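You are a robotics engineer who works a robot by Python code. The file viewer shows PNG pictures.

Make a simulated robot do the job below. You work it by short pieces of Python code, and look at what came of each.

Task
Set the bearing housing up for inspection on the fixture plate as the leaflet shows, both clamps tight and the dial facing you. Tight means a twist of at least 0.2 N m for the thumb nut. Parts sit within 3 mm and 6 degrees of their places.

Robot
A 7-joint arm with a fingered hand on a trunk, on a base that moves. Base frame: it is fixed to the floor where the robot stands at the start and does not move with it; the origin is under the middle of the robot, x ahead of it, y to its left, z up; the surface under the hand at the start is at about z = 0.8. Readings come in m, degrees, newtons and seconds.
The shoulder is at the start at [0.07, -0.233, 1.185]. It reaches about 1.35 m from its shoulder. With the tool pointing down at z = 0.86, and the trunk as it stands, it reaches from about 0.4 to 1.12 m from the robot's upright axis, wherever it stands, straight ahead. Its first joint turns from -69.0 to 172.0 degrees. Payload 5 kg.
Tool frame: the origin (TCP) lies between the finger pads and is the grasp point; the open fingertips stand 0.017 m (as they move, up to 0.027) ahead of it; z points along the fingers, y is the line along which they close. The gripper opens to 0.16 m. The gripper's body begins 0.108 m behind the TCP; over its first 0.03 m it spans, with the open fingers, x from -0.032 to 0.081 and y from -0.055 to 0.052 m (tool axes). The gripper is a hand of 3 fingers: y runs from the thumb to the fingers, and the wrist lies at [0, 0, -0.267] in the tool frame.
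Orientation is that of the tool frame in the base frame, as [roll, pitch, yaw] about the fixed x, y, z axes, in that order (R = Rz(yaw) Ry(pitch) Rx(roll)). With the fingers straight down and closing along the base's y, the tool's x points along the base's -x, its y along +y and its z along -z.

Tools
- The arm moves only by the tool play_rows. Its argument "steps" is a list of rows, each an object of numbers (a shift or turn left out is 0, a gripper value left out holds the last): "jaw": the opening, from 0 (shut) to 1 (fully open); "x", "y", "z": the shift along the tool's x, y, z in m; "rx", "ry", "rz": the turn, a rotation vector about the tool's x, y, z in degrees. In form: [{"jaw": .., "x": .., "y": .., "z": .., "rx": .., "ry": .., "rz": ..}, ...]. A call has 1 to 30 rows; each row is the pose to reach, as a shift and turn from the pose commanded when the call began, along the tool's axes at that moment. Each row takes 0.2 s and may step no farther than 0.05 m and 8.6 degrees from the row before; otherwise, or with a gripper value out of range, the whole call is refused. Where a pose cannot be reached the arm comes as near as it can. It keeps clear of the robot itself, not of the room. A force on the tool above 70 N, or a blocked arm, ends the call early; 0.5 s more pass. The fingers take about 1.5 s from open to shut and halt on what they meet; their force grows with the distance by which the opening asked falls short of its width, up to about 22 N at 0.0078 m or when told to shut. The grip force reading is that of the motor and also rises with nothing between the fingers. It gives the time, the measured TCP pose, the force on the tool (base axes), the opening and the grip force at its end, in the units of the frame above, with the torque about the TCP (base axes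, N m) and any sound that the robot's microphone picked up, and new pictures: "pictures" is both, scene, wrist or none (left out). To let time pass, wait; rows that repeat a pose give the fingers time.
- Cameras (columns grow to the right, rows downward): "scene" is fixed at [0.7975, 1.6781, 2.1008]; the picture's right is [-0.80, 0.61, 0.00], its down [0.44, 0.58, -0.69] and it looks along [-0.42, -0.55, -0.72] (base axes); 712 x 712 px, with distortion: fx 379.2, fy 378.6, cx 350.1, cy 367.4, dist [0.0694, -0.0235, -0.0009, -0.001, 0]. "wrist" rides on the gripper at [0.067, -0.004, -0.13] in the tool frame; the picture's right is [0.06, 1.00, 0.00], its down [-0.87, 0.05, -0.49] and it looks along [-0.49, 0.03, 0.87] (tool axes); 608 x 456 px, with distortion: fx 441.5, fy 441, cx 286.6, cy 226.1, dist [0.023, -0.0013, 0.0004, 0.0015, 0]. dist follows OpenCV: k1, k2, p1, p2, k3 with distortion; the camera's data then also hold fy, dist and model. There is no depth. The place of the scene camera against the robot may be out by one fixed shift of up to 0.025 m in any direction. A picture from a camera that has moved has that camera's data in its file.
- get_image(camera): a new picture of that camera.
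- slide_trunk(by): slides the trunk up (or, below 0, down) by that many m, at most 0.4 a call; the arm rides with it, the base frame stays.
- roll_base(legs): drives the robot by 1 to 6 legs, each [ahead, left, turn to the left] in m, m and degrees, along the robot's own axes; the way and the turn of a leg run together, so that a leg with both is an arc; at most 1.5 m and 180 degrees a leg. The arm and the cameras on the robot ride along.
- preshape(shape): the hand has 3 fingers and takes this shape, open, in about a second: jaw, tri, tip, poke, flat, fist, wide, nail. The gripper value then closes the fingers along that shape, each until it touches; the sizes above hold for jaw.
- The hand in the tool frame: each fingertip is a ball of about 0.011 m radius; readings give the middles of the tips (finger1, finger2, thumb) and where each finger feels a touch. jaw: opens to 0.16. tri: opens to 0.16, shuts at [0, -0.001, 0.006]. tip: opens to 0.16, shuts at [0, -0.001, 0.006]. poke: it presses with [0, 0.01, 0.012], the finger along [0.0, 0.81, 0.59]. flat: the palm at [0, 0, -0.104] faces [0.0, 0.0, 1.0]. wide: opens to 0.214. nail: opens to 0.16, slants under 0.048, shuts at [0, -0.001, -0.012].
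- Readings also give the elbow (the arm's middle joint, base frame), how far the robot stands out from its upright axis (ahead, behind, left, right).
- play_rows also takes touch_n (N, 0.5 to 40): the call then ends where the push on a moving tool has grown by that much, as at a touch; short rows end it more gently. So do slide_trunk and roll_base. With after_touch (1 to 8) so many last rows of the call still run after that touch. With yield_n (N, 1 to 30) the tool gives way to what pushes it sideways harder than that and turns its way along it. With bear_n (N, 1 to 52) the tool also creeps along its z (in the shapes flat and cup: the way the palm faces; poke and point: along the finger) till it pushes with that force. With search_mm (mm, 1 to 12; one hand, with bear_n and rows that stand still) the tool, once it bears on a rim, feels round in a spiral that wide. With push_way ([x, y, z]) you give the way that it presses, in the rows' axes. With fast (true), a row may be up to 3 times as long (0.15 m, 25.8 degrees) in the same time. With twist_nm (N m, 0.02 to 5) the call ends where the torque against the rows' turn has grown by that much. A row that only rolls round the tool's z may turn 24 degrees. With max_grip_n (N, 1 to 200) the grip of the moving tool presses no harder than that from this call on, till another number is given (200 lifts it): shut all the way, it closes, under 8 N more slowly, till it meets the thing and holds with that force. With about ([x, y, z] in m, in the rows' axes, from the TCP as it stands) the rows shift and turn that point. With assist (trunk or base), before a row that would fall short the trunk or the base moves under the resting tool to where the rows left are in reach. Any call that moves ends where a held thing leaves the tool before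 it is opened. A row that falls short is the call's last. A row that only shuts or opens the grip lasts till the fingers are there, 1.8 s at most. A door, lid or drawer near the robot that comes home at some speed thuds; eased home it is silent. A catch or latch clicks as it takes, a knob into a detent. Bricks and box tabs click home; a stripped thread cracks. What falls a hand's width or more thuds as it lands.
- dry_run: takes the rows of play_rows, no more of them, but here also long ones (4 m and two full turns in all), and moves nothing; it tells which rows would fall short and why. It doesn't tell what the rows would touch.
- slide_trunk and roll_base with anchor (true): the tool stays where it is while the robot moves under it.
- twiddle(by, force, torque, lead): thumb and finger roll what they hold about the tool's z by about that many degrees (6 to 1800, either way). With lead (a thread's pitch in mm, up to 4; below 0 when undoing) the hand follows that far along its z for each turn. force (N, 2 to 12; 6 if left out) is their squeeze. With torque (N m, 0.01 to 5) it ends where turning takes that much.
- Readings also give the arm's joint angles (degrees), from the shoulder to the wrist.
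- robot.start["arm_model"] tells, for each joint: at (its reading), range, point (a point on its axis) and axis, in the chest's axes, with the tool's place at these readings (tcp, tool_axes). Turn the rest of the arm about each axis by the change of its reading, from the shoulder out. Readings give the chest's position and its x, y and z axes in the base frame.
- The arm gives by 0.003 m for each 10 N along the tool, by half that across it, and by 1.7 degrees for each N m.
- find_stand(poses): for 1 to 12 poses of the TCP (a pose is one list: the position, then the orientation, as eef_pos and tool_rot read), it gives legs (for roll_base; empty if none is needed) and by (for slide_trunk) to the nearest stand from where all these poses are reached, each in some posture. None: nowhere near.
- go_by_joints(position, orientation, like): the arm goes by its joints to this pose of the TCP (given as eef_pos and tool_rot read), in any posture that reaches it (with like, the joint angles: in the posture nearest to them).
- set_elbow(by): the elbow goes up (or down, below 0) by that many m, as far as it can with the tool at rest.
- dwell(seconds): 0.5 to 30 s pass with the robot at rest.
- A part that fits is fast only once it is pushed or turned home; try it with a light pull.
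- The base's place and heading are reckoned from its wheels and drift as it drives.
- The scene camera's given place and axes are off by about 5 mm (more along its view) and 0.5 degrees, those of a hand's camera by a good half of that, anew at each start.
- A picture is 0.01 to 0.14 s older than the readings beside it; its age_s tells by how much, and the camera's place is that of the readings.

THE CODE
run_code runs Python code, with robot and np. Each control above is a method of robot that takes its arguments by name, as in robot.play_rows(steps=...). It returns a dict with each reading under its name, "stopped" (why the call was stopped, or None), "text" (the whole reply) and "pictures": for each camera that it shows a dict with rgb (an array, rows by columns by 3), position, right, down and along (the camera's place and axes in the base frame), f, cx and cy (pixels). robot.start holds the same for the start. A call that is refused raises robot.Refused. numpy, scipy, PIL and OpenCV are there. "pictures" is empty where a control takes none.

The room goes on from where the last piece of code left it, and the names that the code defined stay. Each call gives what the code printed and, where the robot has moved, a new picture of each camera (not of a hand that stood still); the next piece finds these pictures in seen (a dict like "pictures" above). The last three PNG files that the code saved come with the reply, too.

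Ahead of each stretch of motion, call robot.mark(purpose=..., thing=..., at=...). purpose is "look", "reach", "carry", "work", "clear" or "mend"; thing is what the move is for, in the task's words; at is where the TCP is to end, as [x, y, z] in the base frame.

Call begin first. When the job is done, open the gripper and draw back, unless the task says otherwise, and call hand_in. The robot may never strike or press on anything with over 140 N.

Request:
begin()

```text
The code runs in /workdir/runs/start0.
time: 0.0
eef_pos: [0.7088, -0.1418, 1.1137]
tool_rot: [180.0, -0.1, -180.0]
ft_force: [0.7, 0.6, -0.2]
wrist_torque: [0.01, -0.01, -0.01]
gripper_width: 0.1596
finger_force: 0.0
shape: jaw
fingertips: [[0.015, 0.0897, 0.0066], [-0.0151, 0.0899, 0.007], [0.0002, -0.0912, 0.0043]]
joint angles: [128.7, 32.0, -108.9, 106.6, -83.7, 31.4, 70.9]
elbow: [0.4645, -0.5016, 1.4844]
trunk travel left (down, up): [-0.575, 0.365]
robot x, y, heading: [-0.0009, 0.0002, 0.1]
stands out: [0.77, 0.28, 0.28, 0.595]
chest position: [0.005, -0.0046, 1.1834]
chest axes: [[1.0, 0.0, -0.0043], [0.0, 1.0, 0.0034], [0.0043, -0.0034, 1.0]]
at 0 s; pictures: scene, wrist
```

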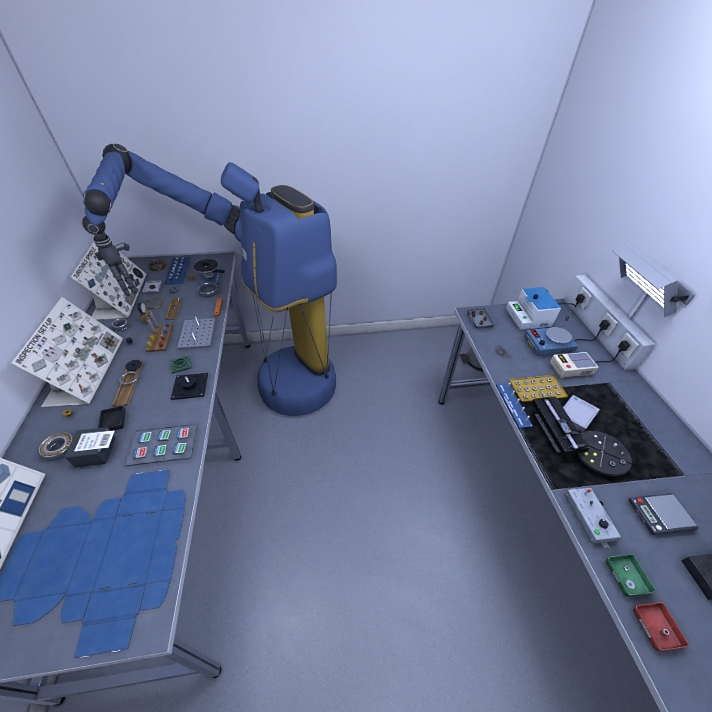

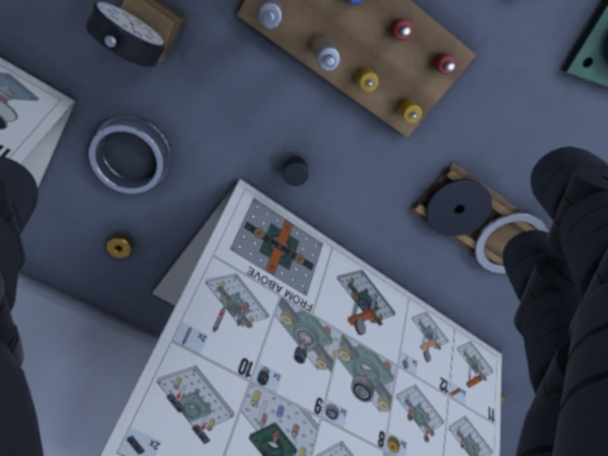

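```python
from PIL import Image
import cv2, json
print(robot.start.keys())
for k,v in robot.start.items():
    if k not in('pictures',): print(k, v)
p=robot.start['pictures']
for c in p:
    print(c,{k:v for k,v in p[c].items() if k!='rgb'})
im=Image.fromarray(p['scene']['rgb'])
im.crop((0,220,260,480)).resize((1300,1300),Image.BICUBIC).save('s0.png')
Image.fromarray(p['wrist']['rgb']).rotate(180).resize((1216,912),Image.BICUBIC).save('w0.png')
```

```text
dict_keys(['stopped', 'text', 'time', 'eef_pos', 'tool_rot', 'ft_force', 'wrist_torque', 'gripper_width', 'finger_force', 'shape', 'fingertips', 'joint angles', 'elbow', 'trunk travel left (down, up)', 'robot x, y, heading', 'stands out', 'chest position', 'chest axes', 'pictures', 'arm_model'])
stopped None
text time: 0.0
eef_pos: [0.7088, -0.1418, 1.1137]
tool_rot: [180.0, -0.1, -180.0]
ft_force: [0.7, 0.6, -0.2]
wrist_torque: [0.01, -0.01, -0.01]
gripper_width: 0.1596
finger_force: 0.0
shape: jaw
fingertips: [[0.015, 0.0897, 0.0066], [-0.0151, 0.0899, 0.007], [0.0002, -0.0912, 0.0043]]
joint angles: [128.7, 32.0, -108.9, 106.6, -83.7, 31.4, 70.9]
elbow: [0.4645, -0.5016, 1.4844]
trunk travel left (down, up): [-0.575, 0.365]
robot x, y, heading: [-0.0009, 0.0002, 0.1]
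stands out: [0.77, 0.28, 0.28, 0.595]
chest position: [0.005, -0.0046, 1.1834]
chest axes: [[1.0, 0.0, -0.0043], [0.0, 1.0, 0.0034], [0.0043, -0.0034, 1.0]]
time 0.0
eef_pos [0.7088, -0.1418, 1.1137]
tool_rot [180.0, -0.1, -180.0]
ft_force [0.7, 0.6, -0.2]
wrist_torque [0.01, -0.01, -0.01]
gripper_width 0.1596
finger_force 0.0
shape jaw
fingertips [[0.015, 0.0897, 0.0066], [-0.0151, 0.0899, 0.007], [0.0002, -0.0912, 0.0043]]
joint angles [128.7, 32.0, -108.9, 106.6, -83.7, 31.4, 70.9]
elbow [0.4645, -0.5016, 1.4844]
trunk travel left (down, up) [-0.575, 0.365]
robot x, y, heading [-0.0009, 0.0002, 0.1]
stands out [0.77, 0.28, 0.28, 0.595]
chest position [0.005, -0.0046, 1.1834]
chest axes [[1.0, 0.0, -0.0043], [0.0, 1.0, 0.0034], [0.0043, -0.0034, 1.0]]
arm_model {'at': [128.66, 32.01, -108.94, 106.64, -83.73, 31.41, 70.9], 'range': [[-66.0, 170.0], [-23.0, 147.0], [-147.0, 147.0], [2.0, 144.0], [-84.0, 84.0], [-115.0, 115.0], [-172.0, 172.0]], 'point': [[0.0649, -0.1412, 0.0013], [0.0649, -0.2292, 0.0016], [0.1761, -0.3182, 0.0916], [0.4578, -0.4956, 0.3039], [0.6494, -0.1158, 0.2832], [0.6964, -0.1324, 0.2032], [0.6968, -0.1328, 0.1482]], 'axis': [[0.0, -1.0, 0.0034], [0.628, -0.0027, -0.7782], [0.6598, -0.5283, 0.5343], [-0.4601, 0.2781, 0.8432], [0.8023, -0.2765, 0.529], [0.3278, 0.9448, -0.0033], [0.0076, -0.0061, -1.0]], 'slides': [False, False, False, False, False, False, False], 'tcp': [0.6984, -0.1341, -0.0635], 'tool_axes': [[-1.0, 0.0005, -0.0076], [0.0006, 1.0, -0.0061], [0.0076, -0.0061, -1.0]]}
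scene {'position': array([0.7975, 1.6781, 2.1008]), 'right': array([-0.796 ,  0.6052,  0.    ]), 'down': array([ 0.4375,  0.5754, -0.691 ]), 'along': array([-0.4182, -0.5501, -0.7229]), 'f': 379.2, 'cx': 350.1, 'cy': 367.4, 'fy': 378.6, 'dist': array([ 0.0694, -0.0235, -0.0009, -0.001 ,  0.    ]), 'model': 'radial', 'age_s': 0.084}
wrist {'position': array([ 0.642 , -0.1464,  1.2433]), 'right': array([-6.230e-02,  9.981e-01, -6.000e-04]), 'down': array([0.8696, 0.0546, 0.4908]), 'along': array([ 0.4899,  0.03  , -0.8713]), 'f': 441.5, 'cx': 286.6, 'cy': 226.1, 'fy': 441.0, 'dist': array([ 0.023 , -0.0013,  0.0004,  0.0015,  0.    ]), 'model': 'radial', 'age_s': 0.03}
at 0 s; pictures: s0.png, w0.png
```

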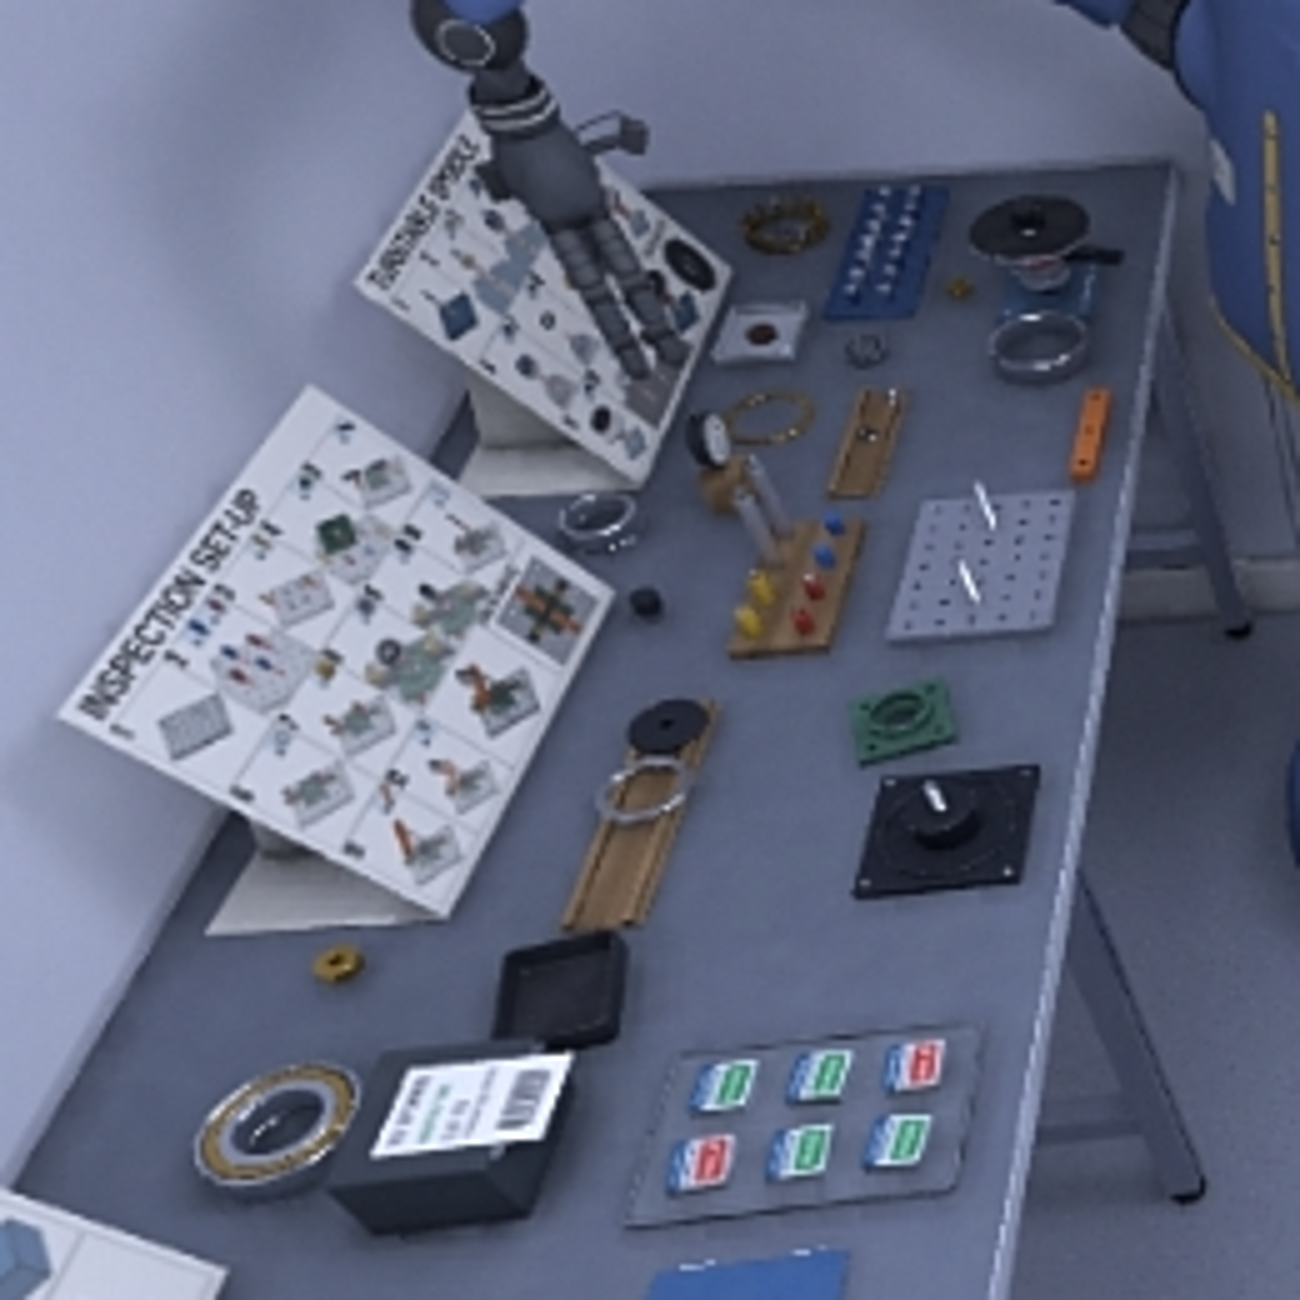

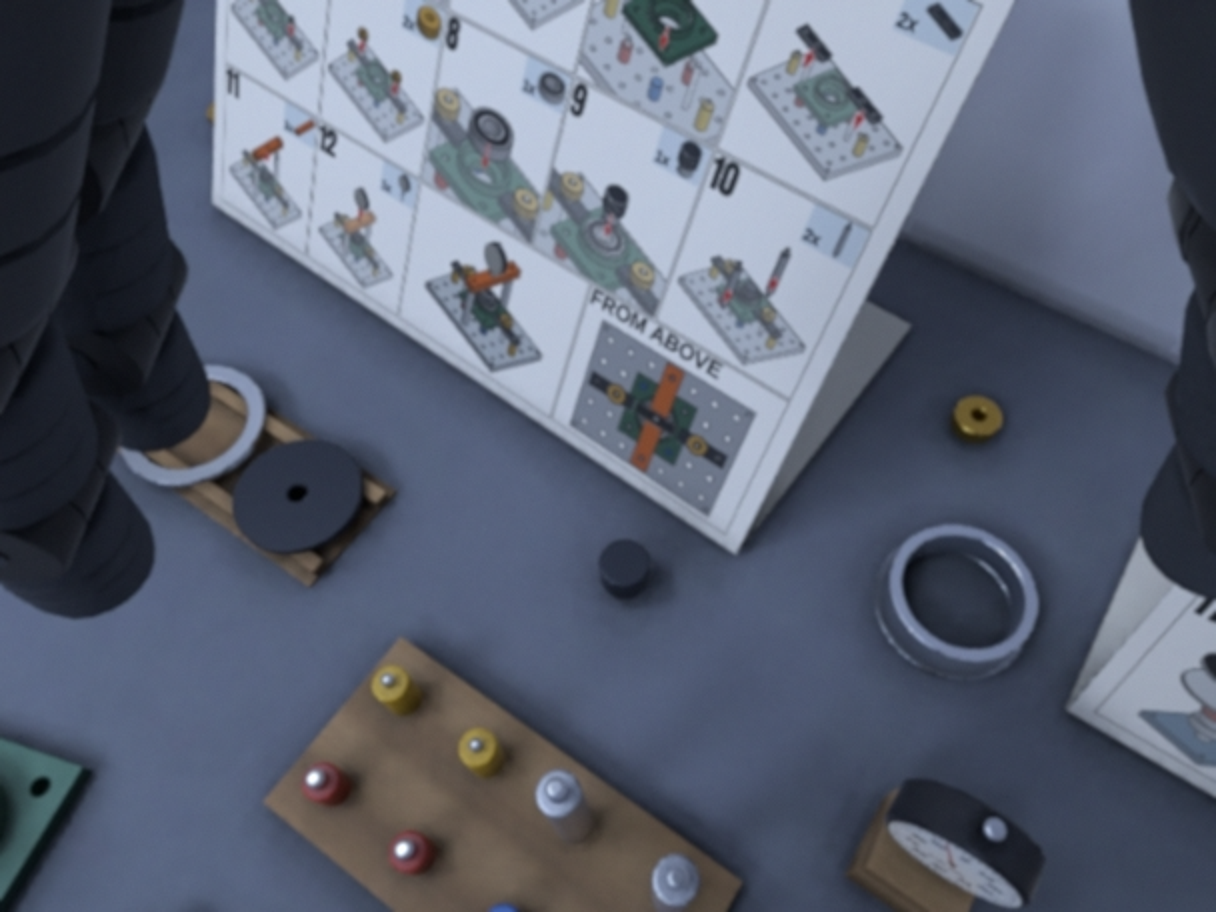

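```python
from scipy.spatial.transform import Rotation as Rot
np.set_printoptions(precision=4,suppress=True,linewidth=160)
def Kd(c):
    return np.array([[c['f'],0,c['cx']],[0,c.get('fy',c['f']),c['cy']],[0,0,1.]]), np.array(c['dist'],float)
def camR(c):
    R=np.array([c['right'],c['down'],c['along']],float)
    u,s,vt=np.linalg.svd(R); return u@vt
def proj(c,P):
    P=np.asarray(P,float); sh=P.shape[:-1]
    Q=(P.reshape(-1,3)-c['position'])@camR(c).T
    K,d=Kd(c)
    x=Q[:,0]/Q[:,2]; y=Q[:,1]/Q[:,2]; r2=x*x+y*y
    k=1+d[0]*r2+d[1]*r2*r2+d[4]*r2**3
    xd=x*k+2*d[2]*x*y+d[3]*(r2+2*x*x); yd=y*k+d[2]*(r2+2*y*y)+2*d[3]*x*y
    uv=np.stack([K[0,0]*xd+K[0,2],K[1,1]*yd+K[1,2]],-1)
    uv[(Q[:,2]<=0)|(r2>3)]=-1e4
    return uv.reshape(sh+(2,))
def ray(c,uv):
    K,d=Kd(c)
    n=cv2.undistortPoints(np.array(uv,float).reshape(-1,1,2),K,d).reshape(-1,2)
    v=np.c_[n,np.ones(len(n))]@camR(c)
    v/=np.linalg.norm(v,axis=1,keepdims=True)
    return v[0] if np.ndim(uv)==1 else v
def onz(c,uv,z):
    v=ray(c,uv); t=(z-c['position'][2])/v[...,2]
    return c['position']+v*np.asarray(t)[...,None]
def tri(obs):
    A=np.zeros((3,3));b=np.zeros(3)
    for c,uv in obs:
        v=ray(c,uv);M=np.eye(3)-np.outer(v,v);A+=M;b+=M@c['position']
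    P=np.linalg.solve(A,b)
    return P,[np.round(proj(c,P)-uv,1) for c,uv in obs]
def planeimg(c,O,U,V,w,h,res,interp=cv2.INTER_CUBIC):
    # pixel (i,j) -> O+U*i*res+V*j*res
    i,j=np.meshgrid(np.arange(w),np.arange(h))
    P=np.asarray(O)+i[...,None]*res*np.asarray(U)+j[...,None]*res*np.asarray(V)
    uv=proj(c,P).astype(np.float32)
    return cv2.remap(c['rgb'],uv[...,0],uv[...,1],interp)
S0=robot.start['pictures']['scene']; W0=robot.start['pictures']['wrist']
# plan: up=+x, left=+y
def plan(c,z,x0,x1,y0,y1,res,step=0.05):
    w=int((y1-y0)/res);h=int((x1-x0)/res)
    im=planeimg(c,[x1,y1,z],[0,-1,0],[-1,0,0],w,h,res).copy()
    for x in np.arange(np.ceil(x0/step)*step,x1,step):
        j=int((x1-x)/res);cv2.line(im,(0,j),(12,j),(255,255,0),1);cv2.putText(im,'%.2f'%x,(14,j+4),0,0.4,(255,255,0),1)
    for y in np.arange(np.ceil(y0/step)*step,y1,step):
        i=int((y1-y)/res);cv2.line(im,(i,0),(i,12),(255,255,0),1);cv2.putText(im,'%.2f'%y,(i-15,24),0,0.4,(255,255,0),1)
    return im
Image.fromarray(plan(S0,0.8,0.0,1.3,-0.8,0.7,0.00125,0.1)).save('p0.png')
Image.fromarray(plan(W0,0.8,0.6,1.2,-0.5,0.2,0.0007,0.05)).save('p1.png')
```

```text
at 0 s; pictures: p0.png, p1.png
```

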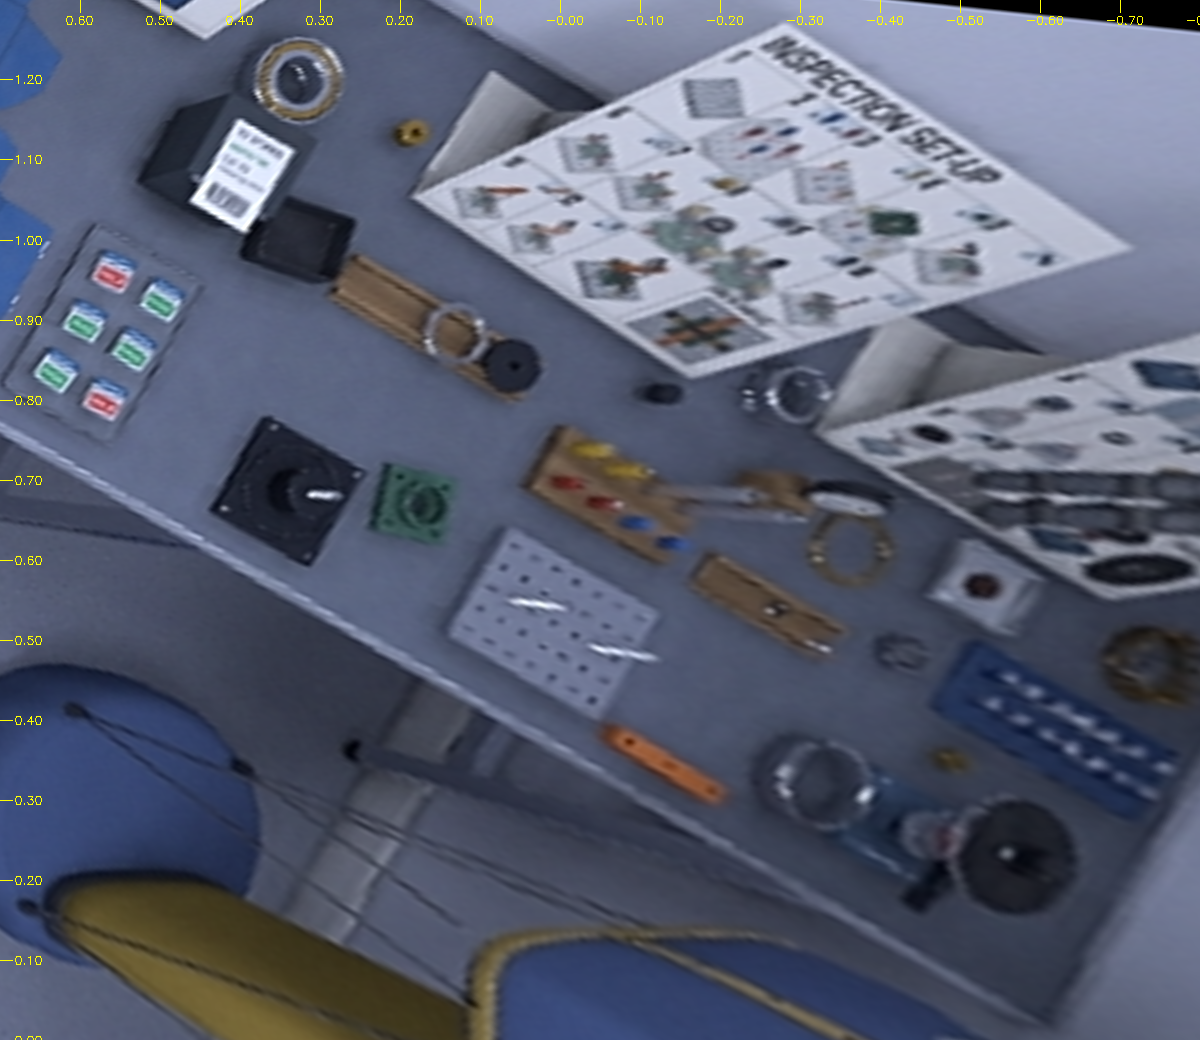

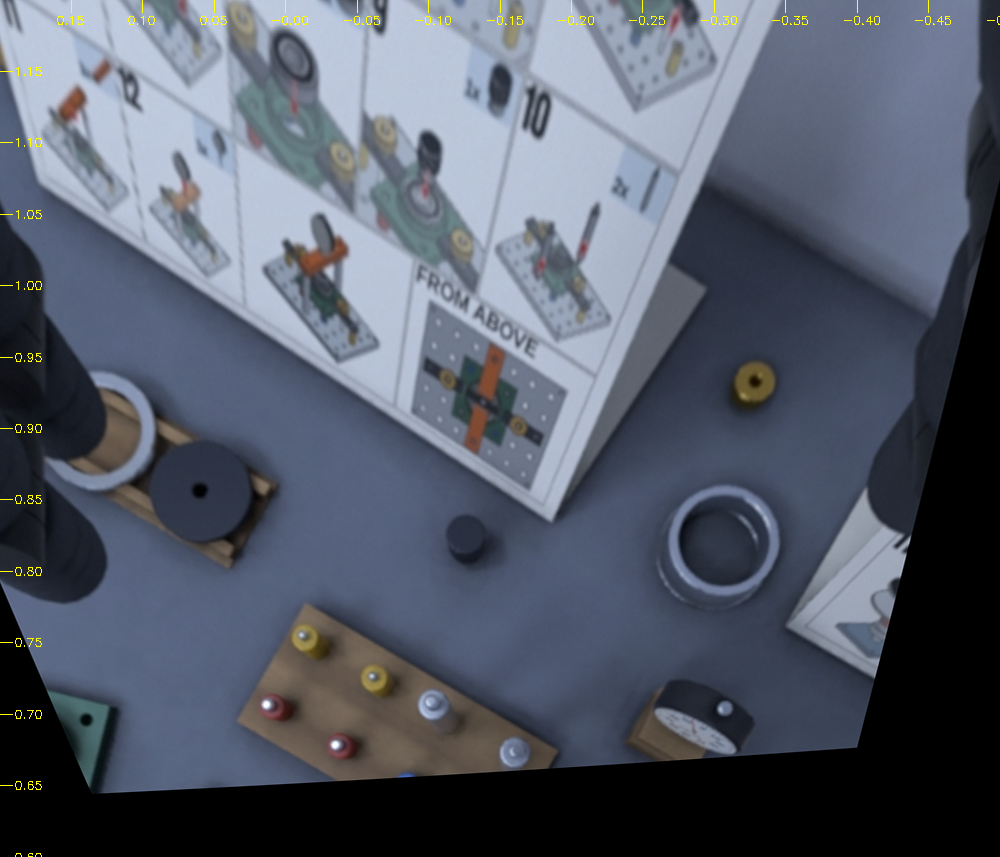

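```python
def s5(u,v): return np.array([(u+.5)/5-.5,(v+.5)/5-.5+220])
def w2(u,v): return np.array([607-((u+.5)/2-.5),455-((v+.5)/2-.5)])
print(tri([(S0,s5(615,595)),(W0,w2(738,553))]))
print(tri([(S0,s5(447,918)),(W0,w2(213,205))]))
print('rack corners',tri([(S0,s5(728,655)),(W0,w2(402,638))]),tri([(S0,s5(831,647)),(W0,w2(265,802))]))
print('plug',tri([(S0,s5(645,598)),(W0,w2(624,565))]))
for uv in [(57,715),(310,385),(615,595),(447,918)]:
    print(ray(S0,s5(*uv)))
from scipy.optimize import least_squares
def corners(p):
    O=p[:3];yaw,tilt,w,h=p[3:]
    U=np.array([np.sin(yaw),-np.cos(yaw),0]);F=np.array([np.cos(yaw),np.sin(yaw),0]);V=F*np.cos(tilt)+np.array([0,0,1])*np.sin(tilt)
    return np.array([O+V*h,O+V*h+U*w,O+U*w,O]),U,V
def res(p):
    C,U,V=corners(p[:7]); sh=p[7:]
    r=[(proj(S0,C+sh)-np.array([s5(*u) for u in [(57,715),(310,385),(615,595),(447,918)]])).ravel(),
       (proj(W0,C[2:])-np.array([w2(738,553),w2(213,205)])).ravel(),sh/0.015]
    # right edge of leaflet in wrist picture
    n=np.cross(C[1]-W0['position'],C[2]-W0['position']);n/=np.linalg.norm(n)
    r.append([441*n@ray(W0,w2(1012,0))])
    return np.concatenate(r)
s=least_squares(res,[1.05,0.17,0.81,-0.55,0.9,0.4,0.3,0,0,0]);print(s.x,np.degrees(s.x[3:5]),s.fun)
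LC,LU,LV=corners(s.x[:7]);print(LC)
Lw,Lh=s.x[5:7]
Image.fromarray(planeimg(W0,LC[0],LU,-LV,int(Lw/0.0003),int(Lh/0.0003),0.0003)).save('l0.png')
Image.fromarray(planeimg(S0,LC[0]+s.x[7:],LU,-LV,int(Lw/0.0003),int(Lh/0.0003),0.0003)).save('l1.png')
```

```text
(array([ 0.8354, -0.1866,  0.7833]), [array([-1.7, -0.1]), array([ 2., -6.])])
(array([1.0626, 0.1739, 0.7962]), [array([-2.6, -0.3]), array([ 2.2, -6.2])])
rack corners (array([ 0.7737, -0.0126,  0.7949]), [array([-1.2,  0.1]), array([ 1.6, -4.8])]) (array([0.6914, 0.0359, 0.7946]), [array([-1. ,  0.3]), array([ 1.8, -5. ])])
plug (array([ 0.813 , -0.1248,  0.8111]), [array([-1.6, -0.1]), array([ 2. , -6.2])])
[ 0.1976 -0.8166 -0.5422]
[ 0.0704 -0.8761 -0.4769]
[ 0.0139 -0.8158 -0.5782]
[ 0.1285 -0.7474 -0.6518]
[ 1.0612  0.1652  0.8088 -0.5777  1.0608  0.4192  0.2993 -0.0034  0.01   -0.0201] [-33.0976  60.7796] [ 0.1313 -0.0399  0.1702 -0.4519 -0.1542 -0.3333 -0.3353  0.4124  0.4727  0.5465  0.1225 -0.4301 -0.2283  0.6665 -1.3368  0.4722]
[[ 1.1836  0.0854  1.07  ]
 [ 0.9547 -0.2657  1.07  ]
 [ 0.8323 -0.1859  0.8088]
 [ 1.0612  0.1652  0.8088]]
at 0 s; pictures: l0.png, l1.png
```

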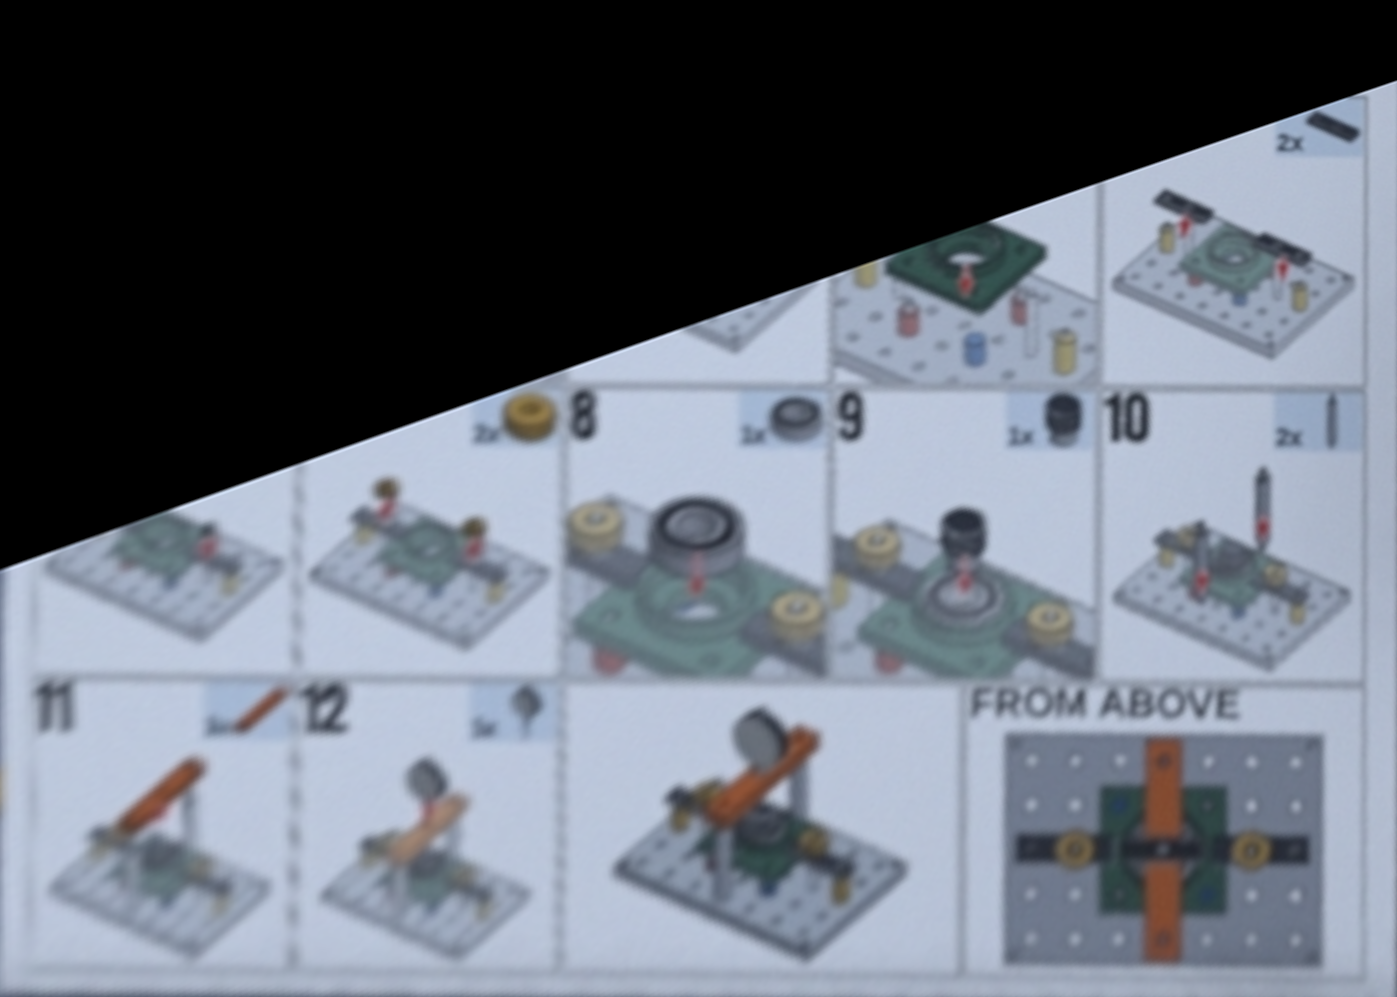

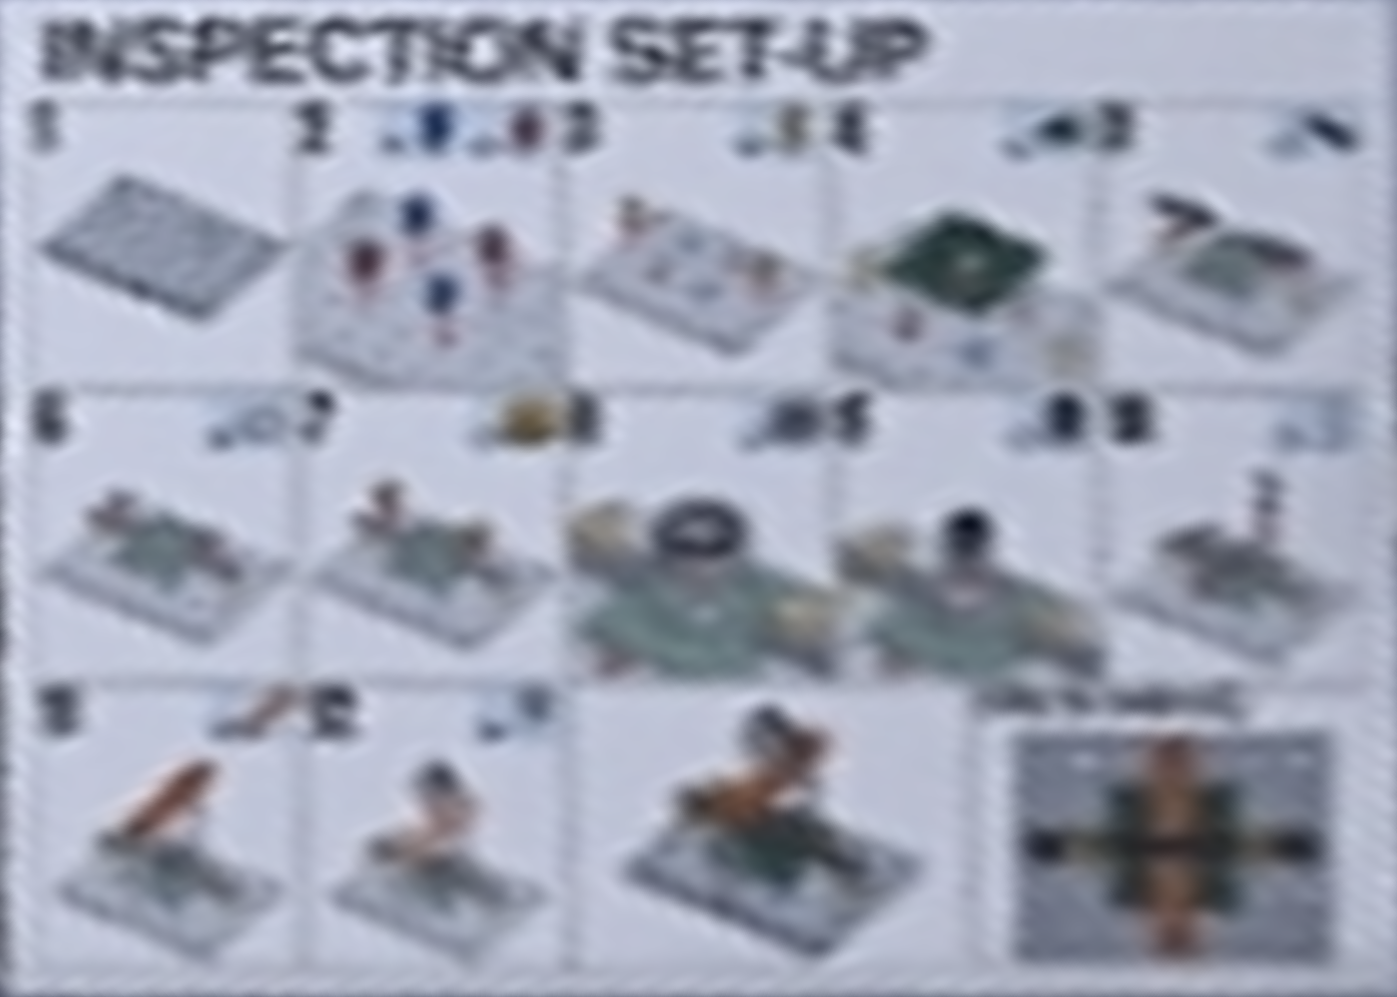

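```python
ims=[robot.get_image(camera='scene') for _ in range(8)]
print(ims[0].keys())
def pic(r,c): return r['pictures'][c] if 'pictures' in r else r
SA=dict(pic(ims[0],'scene')); SA['rgb']=np.mean([pic(i,'scene')['rgb'] for i in ims],0).astype(np.uint8)
def crop(c,box,k,name,gain=1.0):
    im=Image.fromarray(np.clip(c['rgb']*gain,0,255).astype(np.uint8)).crop(box)
    im.resize((int(im.width*k),int(im.height*k)),Image.LANCZOS).save(name)
crop(SA,(440,240,712,500),5,'a.png',1.2)
crop(SA,(100,240,240,380),9,'b.png',1.3)
crop(SA,(20,340,230,500),6,'c.png',1.3)
```

```text
dict_keys(['stopped', 'text', 'taken', 'pictures'])
at 0 s; pictures: a.png, b.png, c.png
```

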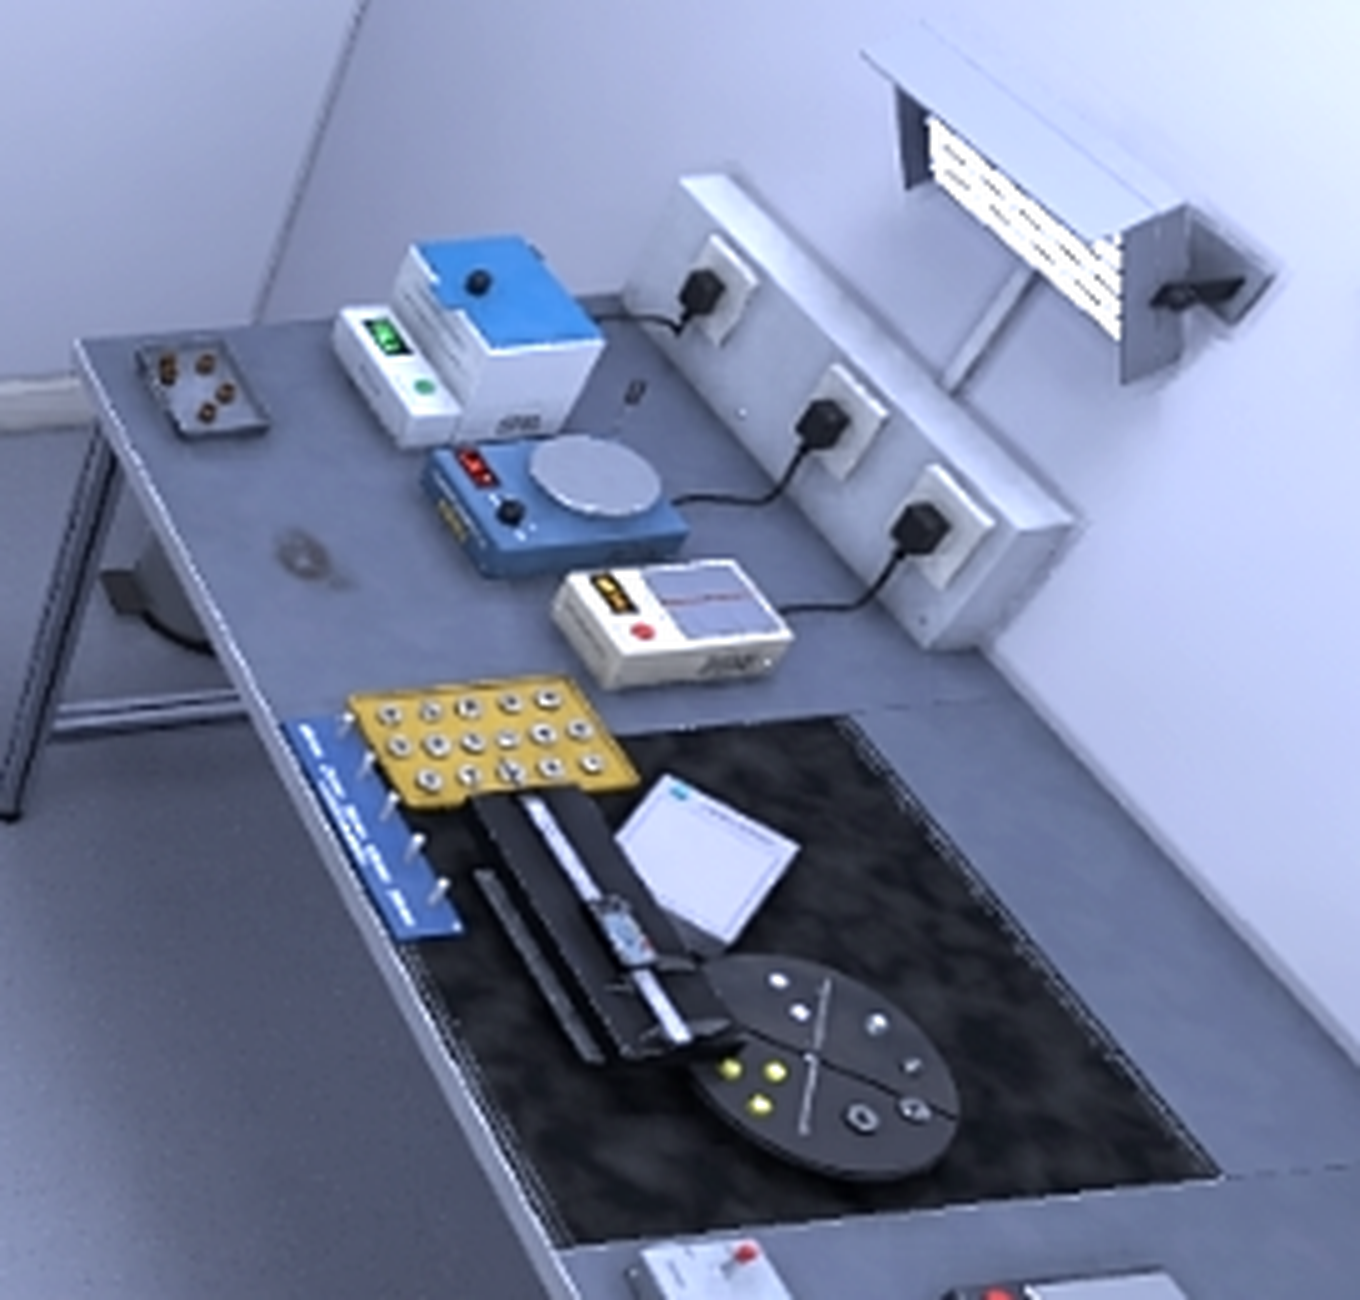

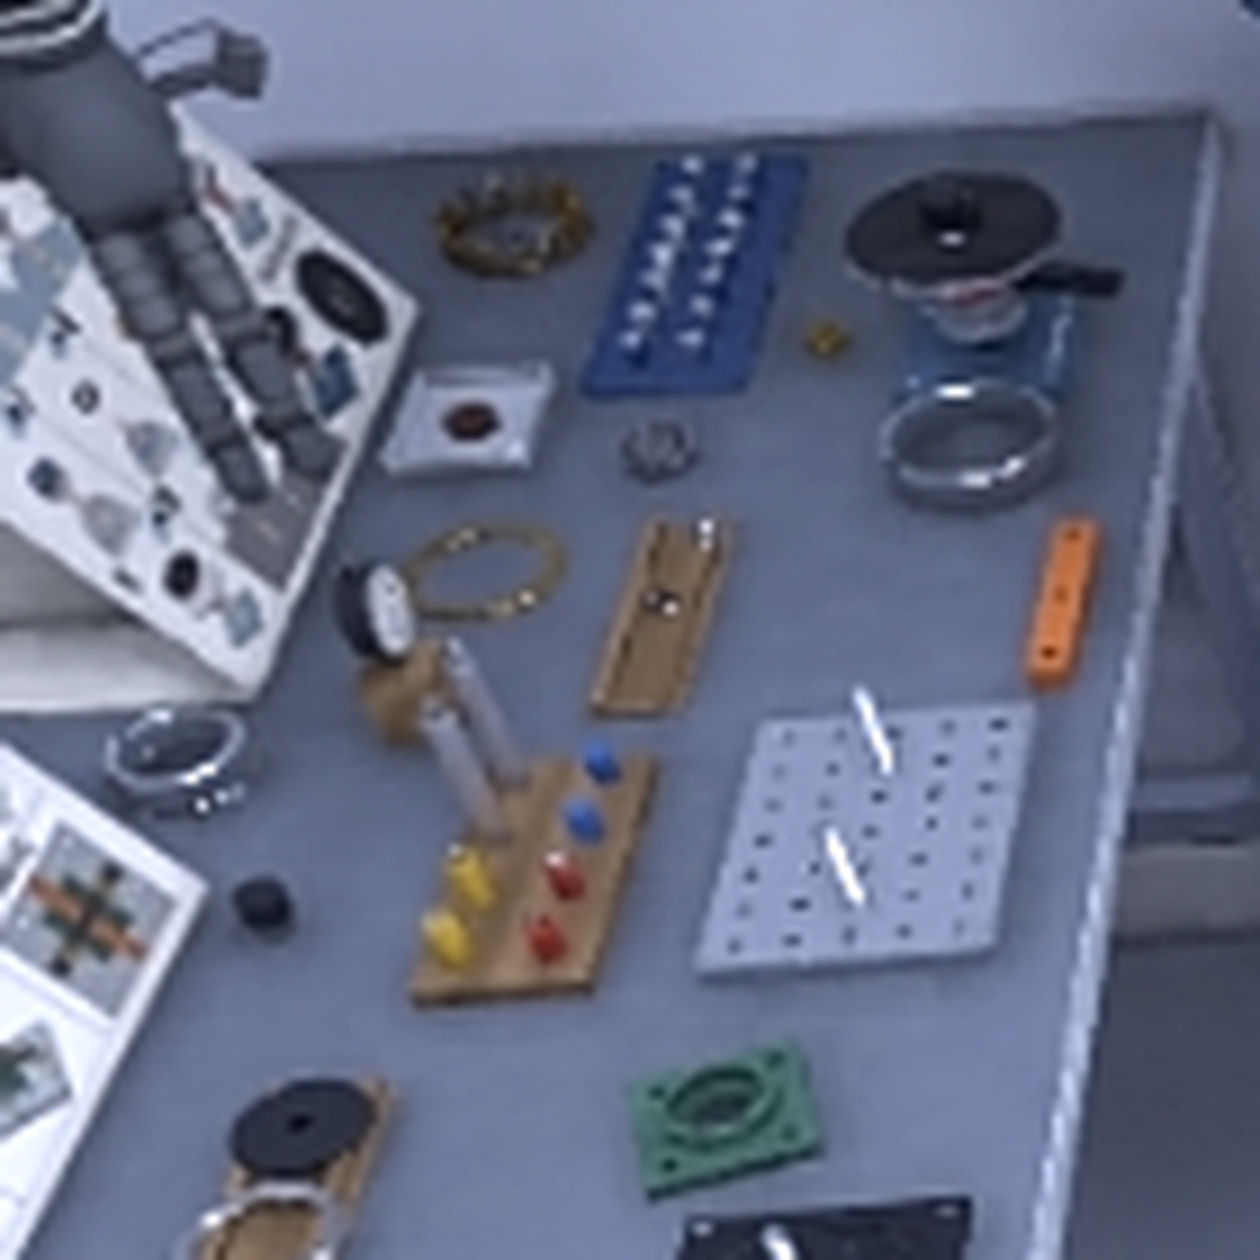

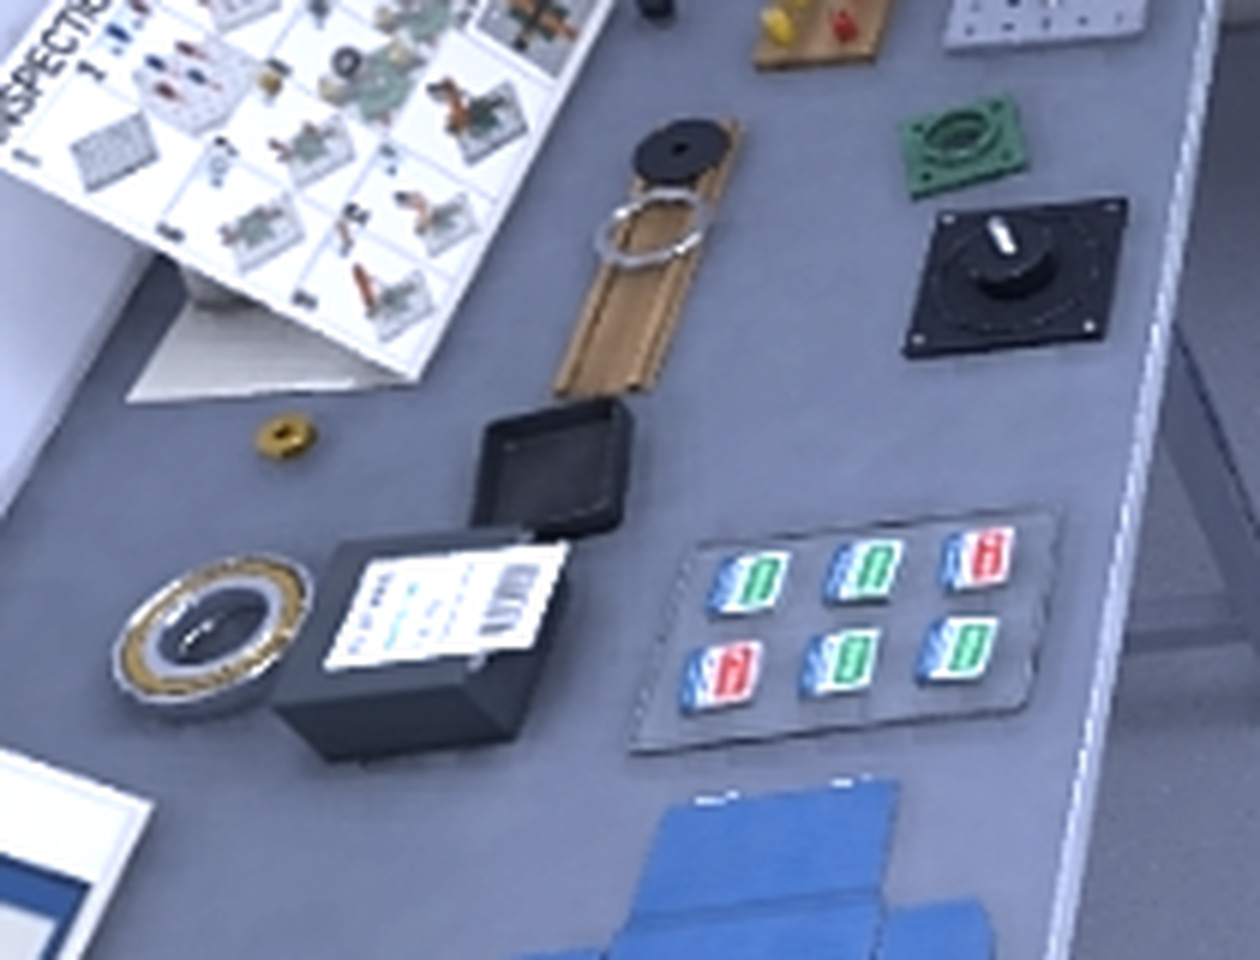

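```python
from scipy.spatial.transform import Slerp
def Rm(rpy): return Rot.from_euler('xyz',rpy,degrees=True).as_matrix()
def rpy(R): return Rot.from_matrix(R).as_euler('xyz',degrees=True)
class St: pass
st=St(); st.r=robot.start; st.p=np.array(robot.start['eef_pos']); st.R=Rm(robot.start['tool_rot'])
def meas(r=None):
    r=r or st.r
    return np.array(r['eef_pos']),Rm(r['tool_rot'])
# camera in the tool frame
_p,_R=meas(); CAMp=_R.T@(W0['position']-_p); CAMR=camR(W0)@_R
print(CAMp,CAMR)
def Rdown(yaw,tilt=0):
    # yaw: heading of the hand (0: tool x to base -x); tilt>0: fingers lean ahead
    return Rot.from_euler('z',yaw,degrees=True).as_matrix()@Rot.from_euler('y',-tilt,degrees=True).as_matrix()@np.diag([-1.,1,-1])
def vcam(p,R):
    c=dict(W0); M=CAMR@R.T
    c['position']=np.asarray(p)+R@CAMp; c['right'],c['down'],c['along']=M; return c
def mkrows(poses,p0=None,R0=None):
    p0=st.p if p0 is None else p0; R0=st.R if R0 is None else R0
    rows=[]
    for q in poses:
        d=R0.T@(np.asarray(q[0])-p0); rv=Rot.from_matrix(R0.T@q[1]).as_rotvec(degrees=True)
        row=dict(x=float(d[0]),y=float(d[1]),z=float(d[2]),rx=float(rv[0]),ry=float(rv[1]),rz=float(rv[2]))
        if len(q)>2 and q[2] is not None: row['jaw']=float(np.clip(q[2],0,1))
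        rows.append(row)
    return rows
def path(wps,R=None,jaw=None,v=0.04,w=7.5,blend=0.03,rspan=(0,1),jspan=(0,1),p0=None,R0=None,j0=None,nmin=2):
    """smooth path through waypoints (corners rounded), eased at both ends"""
    p0=st.p if p0 is None else p0; R0=st.R if R0 is None else R0
    R=R0 if R is None else R
    P=[np.array(p0,float)]+[np.array(x,float) for x in wps]
    pts=[P[0]]
    for i in range(1,len(P)-1):
        a,b,c=P[i-1],P[i],P[i+1]
        la,lc=np.linalg.norm(b-a),np.linalg.norm(c-b)
        if la<1e-6 or lc<1e-6: continue
        ra=min(blend,la*(0.5 if i>1 else 0.9));rc=min(blend,lc*(0.5 if i<len(P)-2 else 0.9))
        s_=b+(a-b)/la*ra;e_=b+(c-b)/lc*rc
        for t in np.linspace(0,1,12): pts.append((1-t)**2*s_+2*t*(1-t)*b+t*t*e_)
    pts.append(P[-1]);pts=np.array(pts)
    S=np.r_[0,np.cumsum(np.linalg.norm(np.diff(pts,axis=0),axis=1)+1e-9)];L=S[-1]
    rv=Rot.from_matrix(R0.T@R).as_rotvec();ang=np.degrees(np.linalg.norm(rv))
    n=nmin
    while True:
        t=np.arange(1,n+1)/n
        vel=np.minimum(1,np.minimum(np.arange(n)+1,n-np.arange(n))/2.5) if n>3 else np.ones(n)
        u=np.cumsum(vel)/vel.sum()
        ur=np.clip((u-rspan[0])/(rspan[1]-rspan[0]),0,1)
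        if np.max(np.diff(np.r_[0,u]))*L<=v and np.max(np.diff(np.r_[0,ur]))*ang<=w: break
        n+=1
    out=[]
    j0=st.jaw if j0 is None else j0
    for a,b in zip(u,ur):
        p=np.array([np.interp(a*L,S,pts[:,k]) for k in range(3)])
        j=None if jaw is None else j0+(jaw-j0)*np.clip((a-jspan[0])/(jspan[1]-jspan[0]),0,1)
        out.append((p,R0@Rot.from_rotvec(rv*b).as_matrix(),j))
    return out
st.jaw=1.0
LOG=[]
def show(r):
    print('t',r['time'],'stop',r['stopped'],'| p',r['eef_pos'],'rot',r['tool_rot'],'F',r['ft_force'],'T',r['wrist_torque'],'w',r['gripper_width'],'ff',r['finger_force'])
    extra=[l for l in r['text'].split('\n') if l.split(':')[0] not in ('time','eef_pos','tool_rot','ft_force','wrist_torque','gripper_width','finger_force','shape','fingertips','elbow','trunk travel left (down, up)','robot x, y, heading','stands out','chest position','chest axes')]
    print('   ',' | '.join(extra))
def play(poses,quiet=False,**kw):
    for i in range(0,len(poses),30):
        ch=poses[i:i+30]
        r=robot.play_rows(steps=mkrows(ch),**kw); st.r=r; LOG.append(r)
        js=[q[2] for q in ch if len(q)>2 and q[2] is not None]
        if js: st.jaw=js[-1]
        if r['stopped'] or any(k in kw for k in('bear_n','yield_n','search_mm')):
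            st.p,st.R=meas(r)
            if r['stopped']: break
        else: st.p,st.R=np.array(ch[-1][0],float),ch[-1][1]
    if not quiet: show(r)
    return r
def dry(poses):
    if len(poses)>30: poses=[poses[int(i)] for i in np.linspace(0,len(poses)-1,30)]
    print(robot.dry_run(steps=mkrows(poses))['text'])
def snap(n=4,cam='wrist'):
    L=[robot.get_image(camera=cam)['pictures'][cam] for _ in range(n)]
    c=dict(L[-1]); c['rgb']=np.round(np.mean([x['rgb'] for x in L],0)).astype(np.uint8); c['tcp']=meas(); c['tips']=np.array(st.r['fingertips']); return c
ctr=LC.mean(0)+LV*0.0; N=np.cross(LU,LV);print(ctr,N)
Rl=Rdown(-33+3.5,28); c=vcam([0,0,0],Rl)
pl=ctr-c['along']*0.39-Rl@CAMp+LU*(-0.0)
print(pl,proj(vcam(pl,Rl),LC))
dry(path([pl],Rl))
```

```text
[ 0.067  -0.0046 -0.1295] [[ 0.0623  0.9981  0.0007]
 [-0.8687  0.0546 -0.4923]
 [-0.4914  0.03    0.8704]]
[ 1.0079 -0.0502  0.9394] [-0.7311  0.4766  0.4882]
[0.8229 0.0463 1.0663] [[506.0412 413.4357]
 [ 16.6762 385.7885]
 [ 58.7303  31.223 ]
 [523.0092  86.7004]]
every row is in reach
fingertips at the last pose, as now bent (base frame): [[0.857, 0.131, 1.054], [0.88, 0.118, 1.068], [0.778, -0.034, 1.063]]
at 0 s; pictures: scene, wrist
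```

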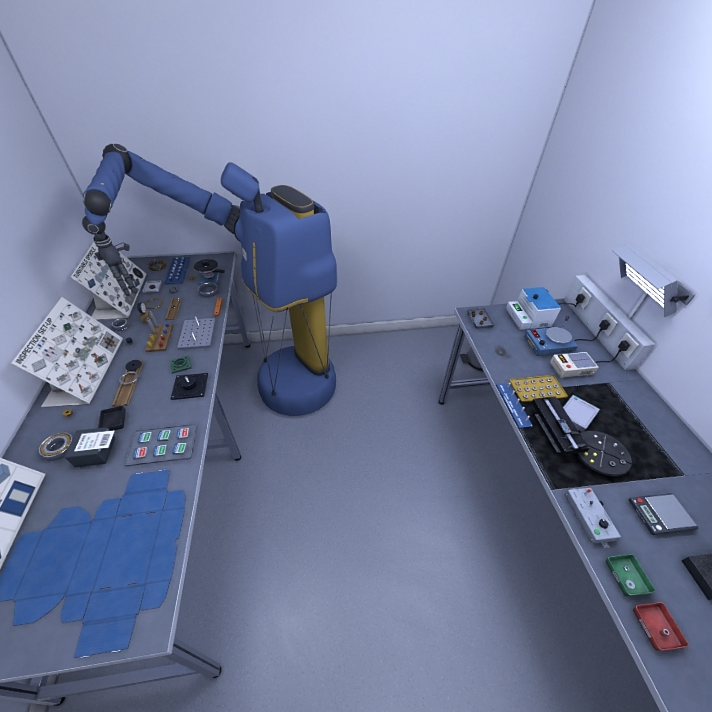

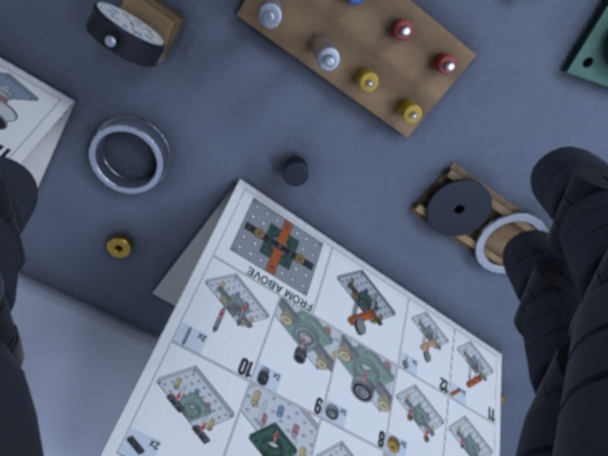

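```python
Rl=Rdown(-36.5,27); c=vcam([0,0,0],Rl)
pl=ctr+LU*(-0.025)+LV*0.0-c['along']*0.345-Rl@CAMp
print(pl,proj(vcam(pl,Rl),LC))
robot.mark(purpose='look',thing='leaflet',at=pl.tolist())
play(path([pl],Rl))
L1=snap(6)
Image.fromarray(planeimg(L1,LC[0],LU,-LV,int(Lw/0.0003),int(Lh/0.0003),0.0003,cv2.INTER_LANCZOS4)).save('l0.png')
```

```text
[0.8824 0.0665 1.045 ] [[532.3243 433.5975]
 [-27.6108 416.4747]
 [  1.2593  35.5949]
 [524.9139  42.626 ]]
t 3.0 stop None | p [0.8814, 0.0649, 1.0486] rot [179.7, 27.0, 143.4] F [-0.2, -0.6, 0.3] T [0.0, 0.01, 0.0] w 0.1597 ff 0.0
    joint angles: [127.1, -1.6, -123.5, 85.2, -73.3, 15.7, 116.3] | joints allow a turn about the tool's z of: [60.0, -300.0]
at 3 s; pictures: scene, wrist, l0.png
```

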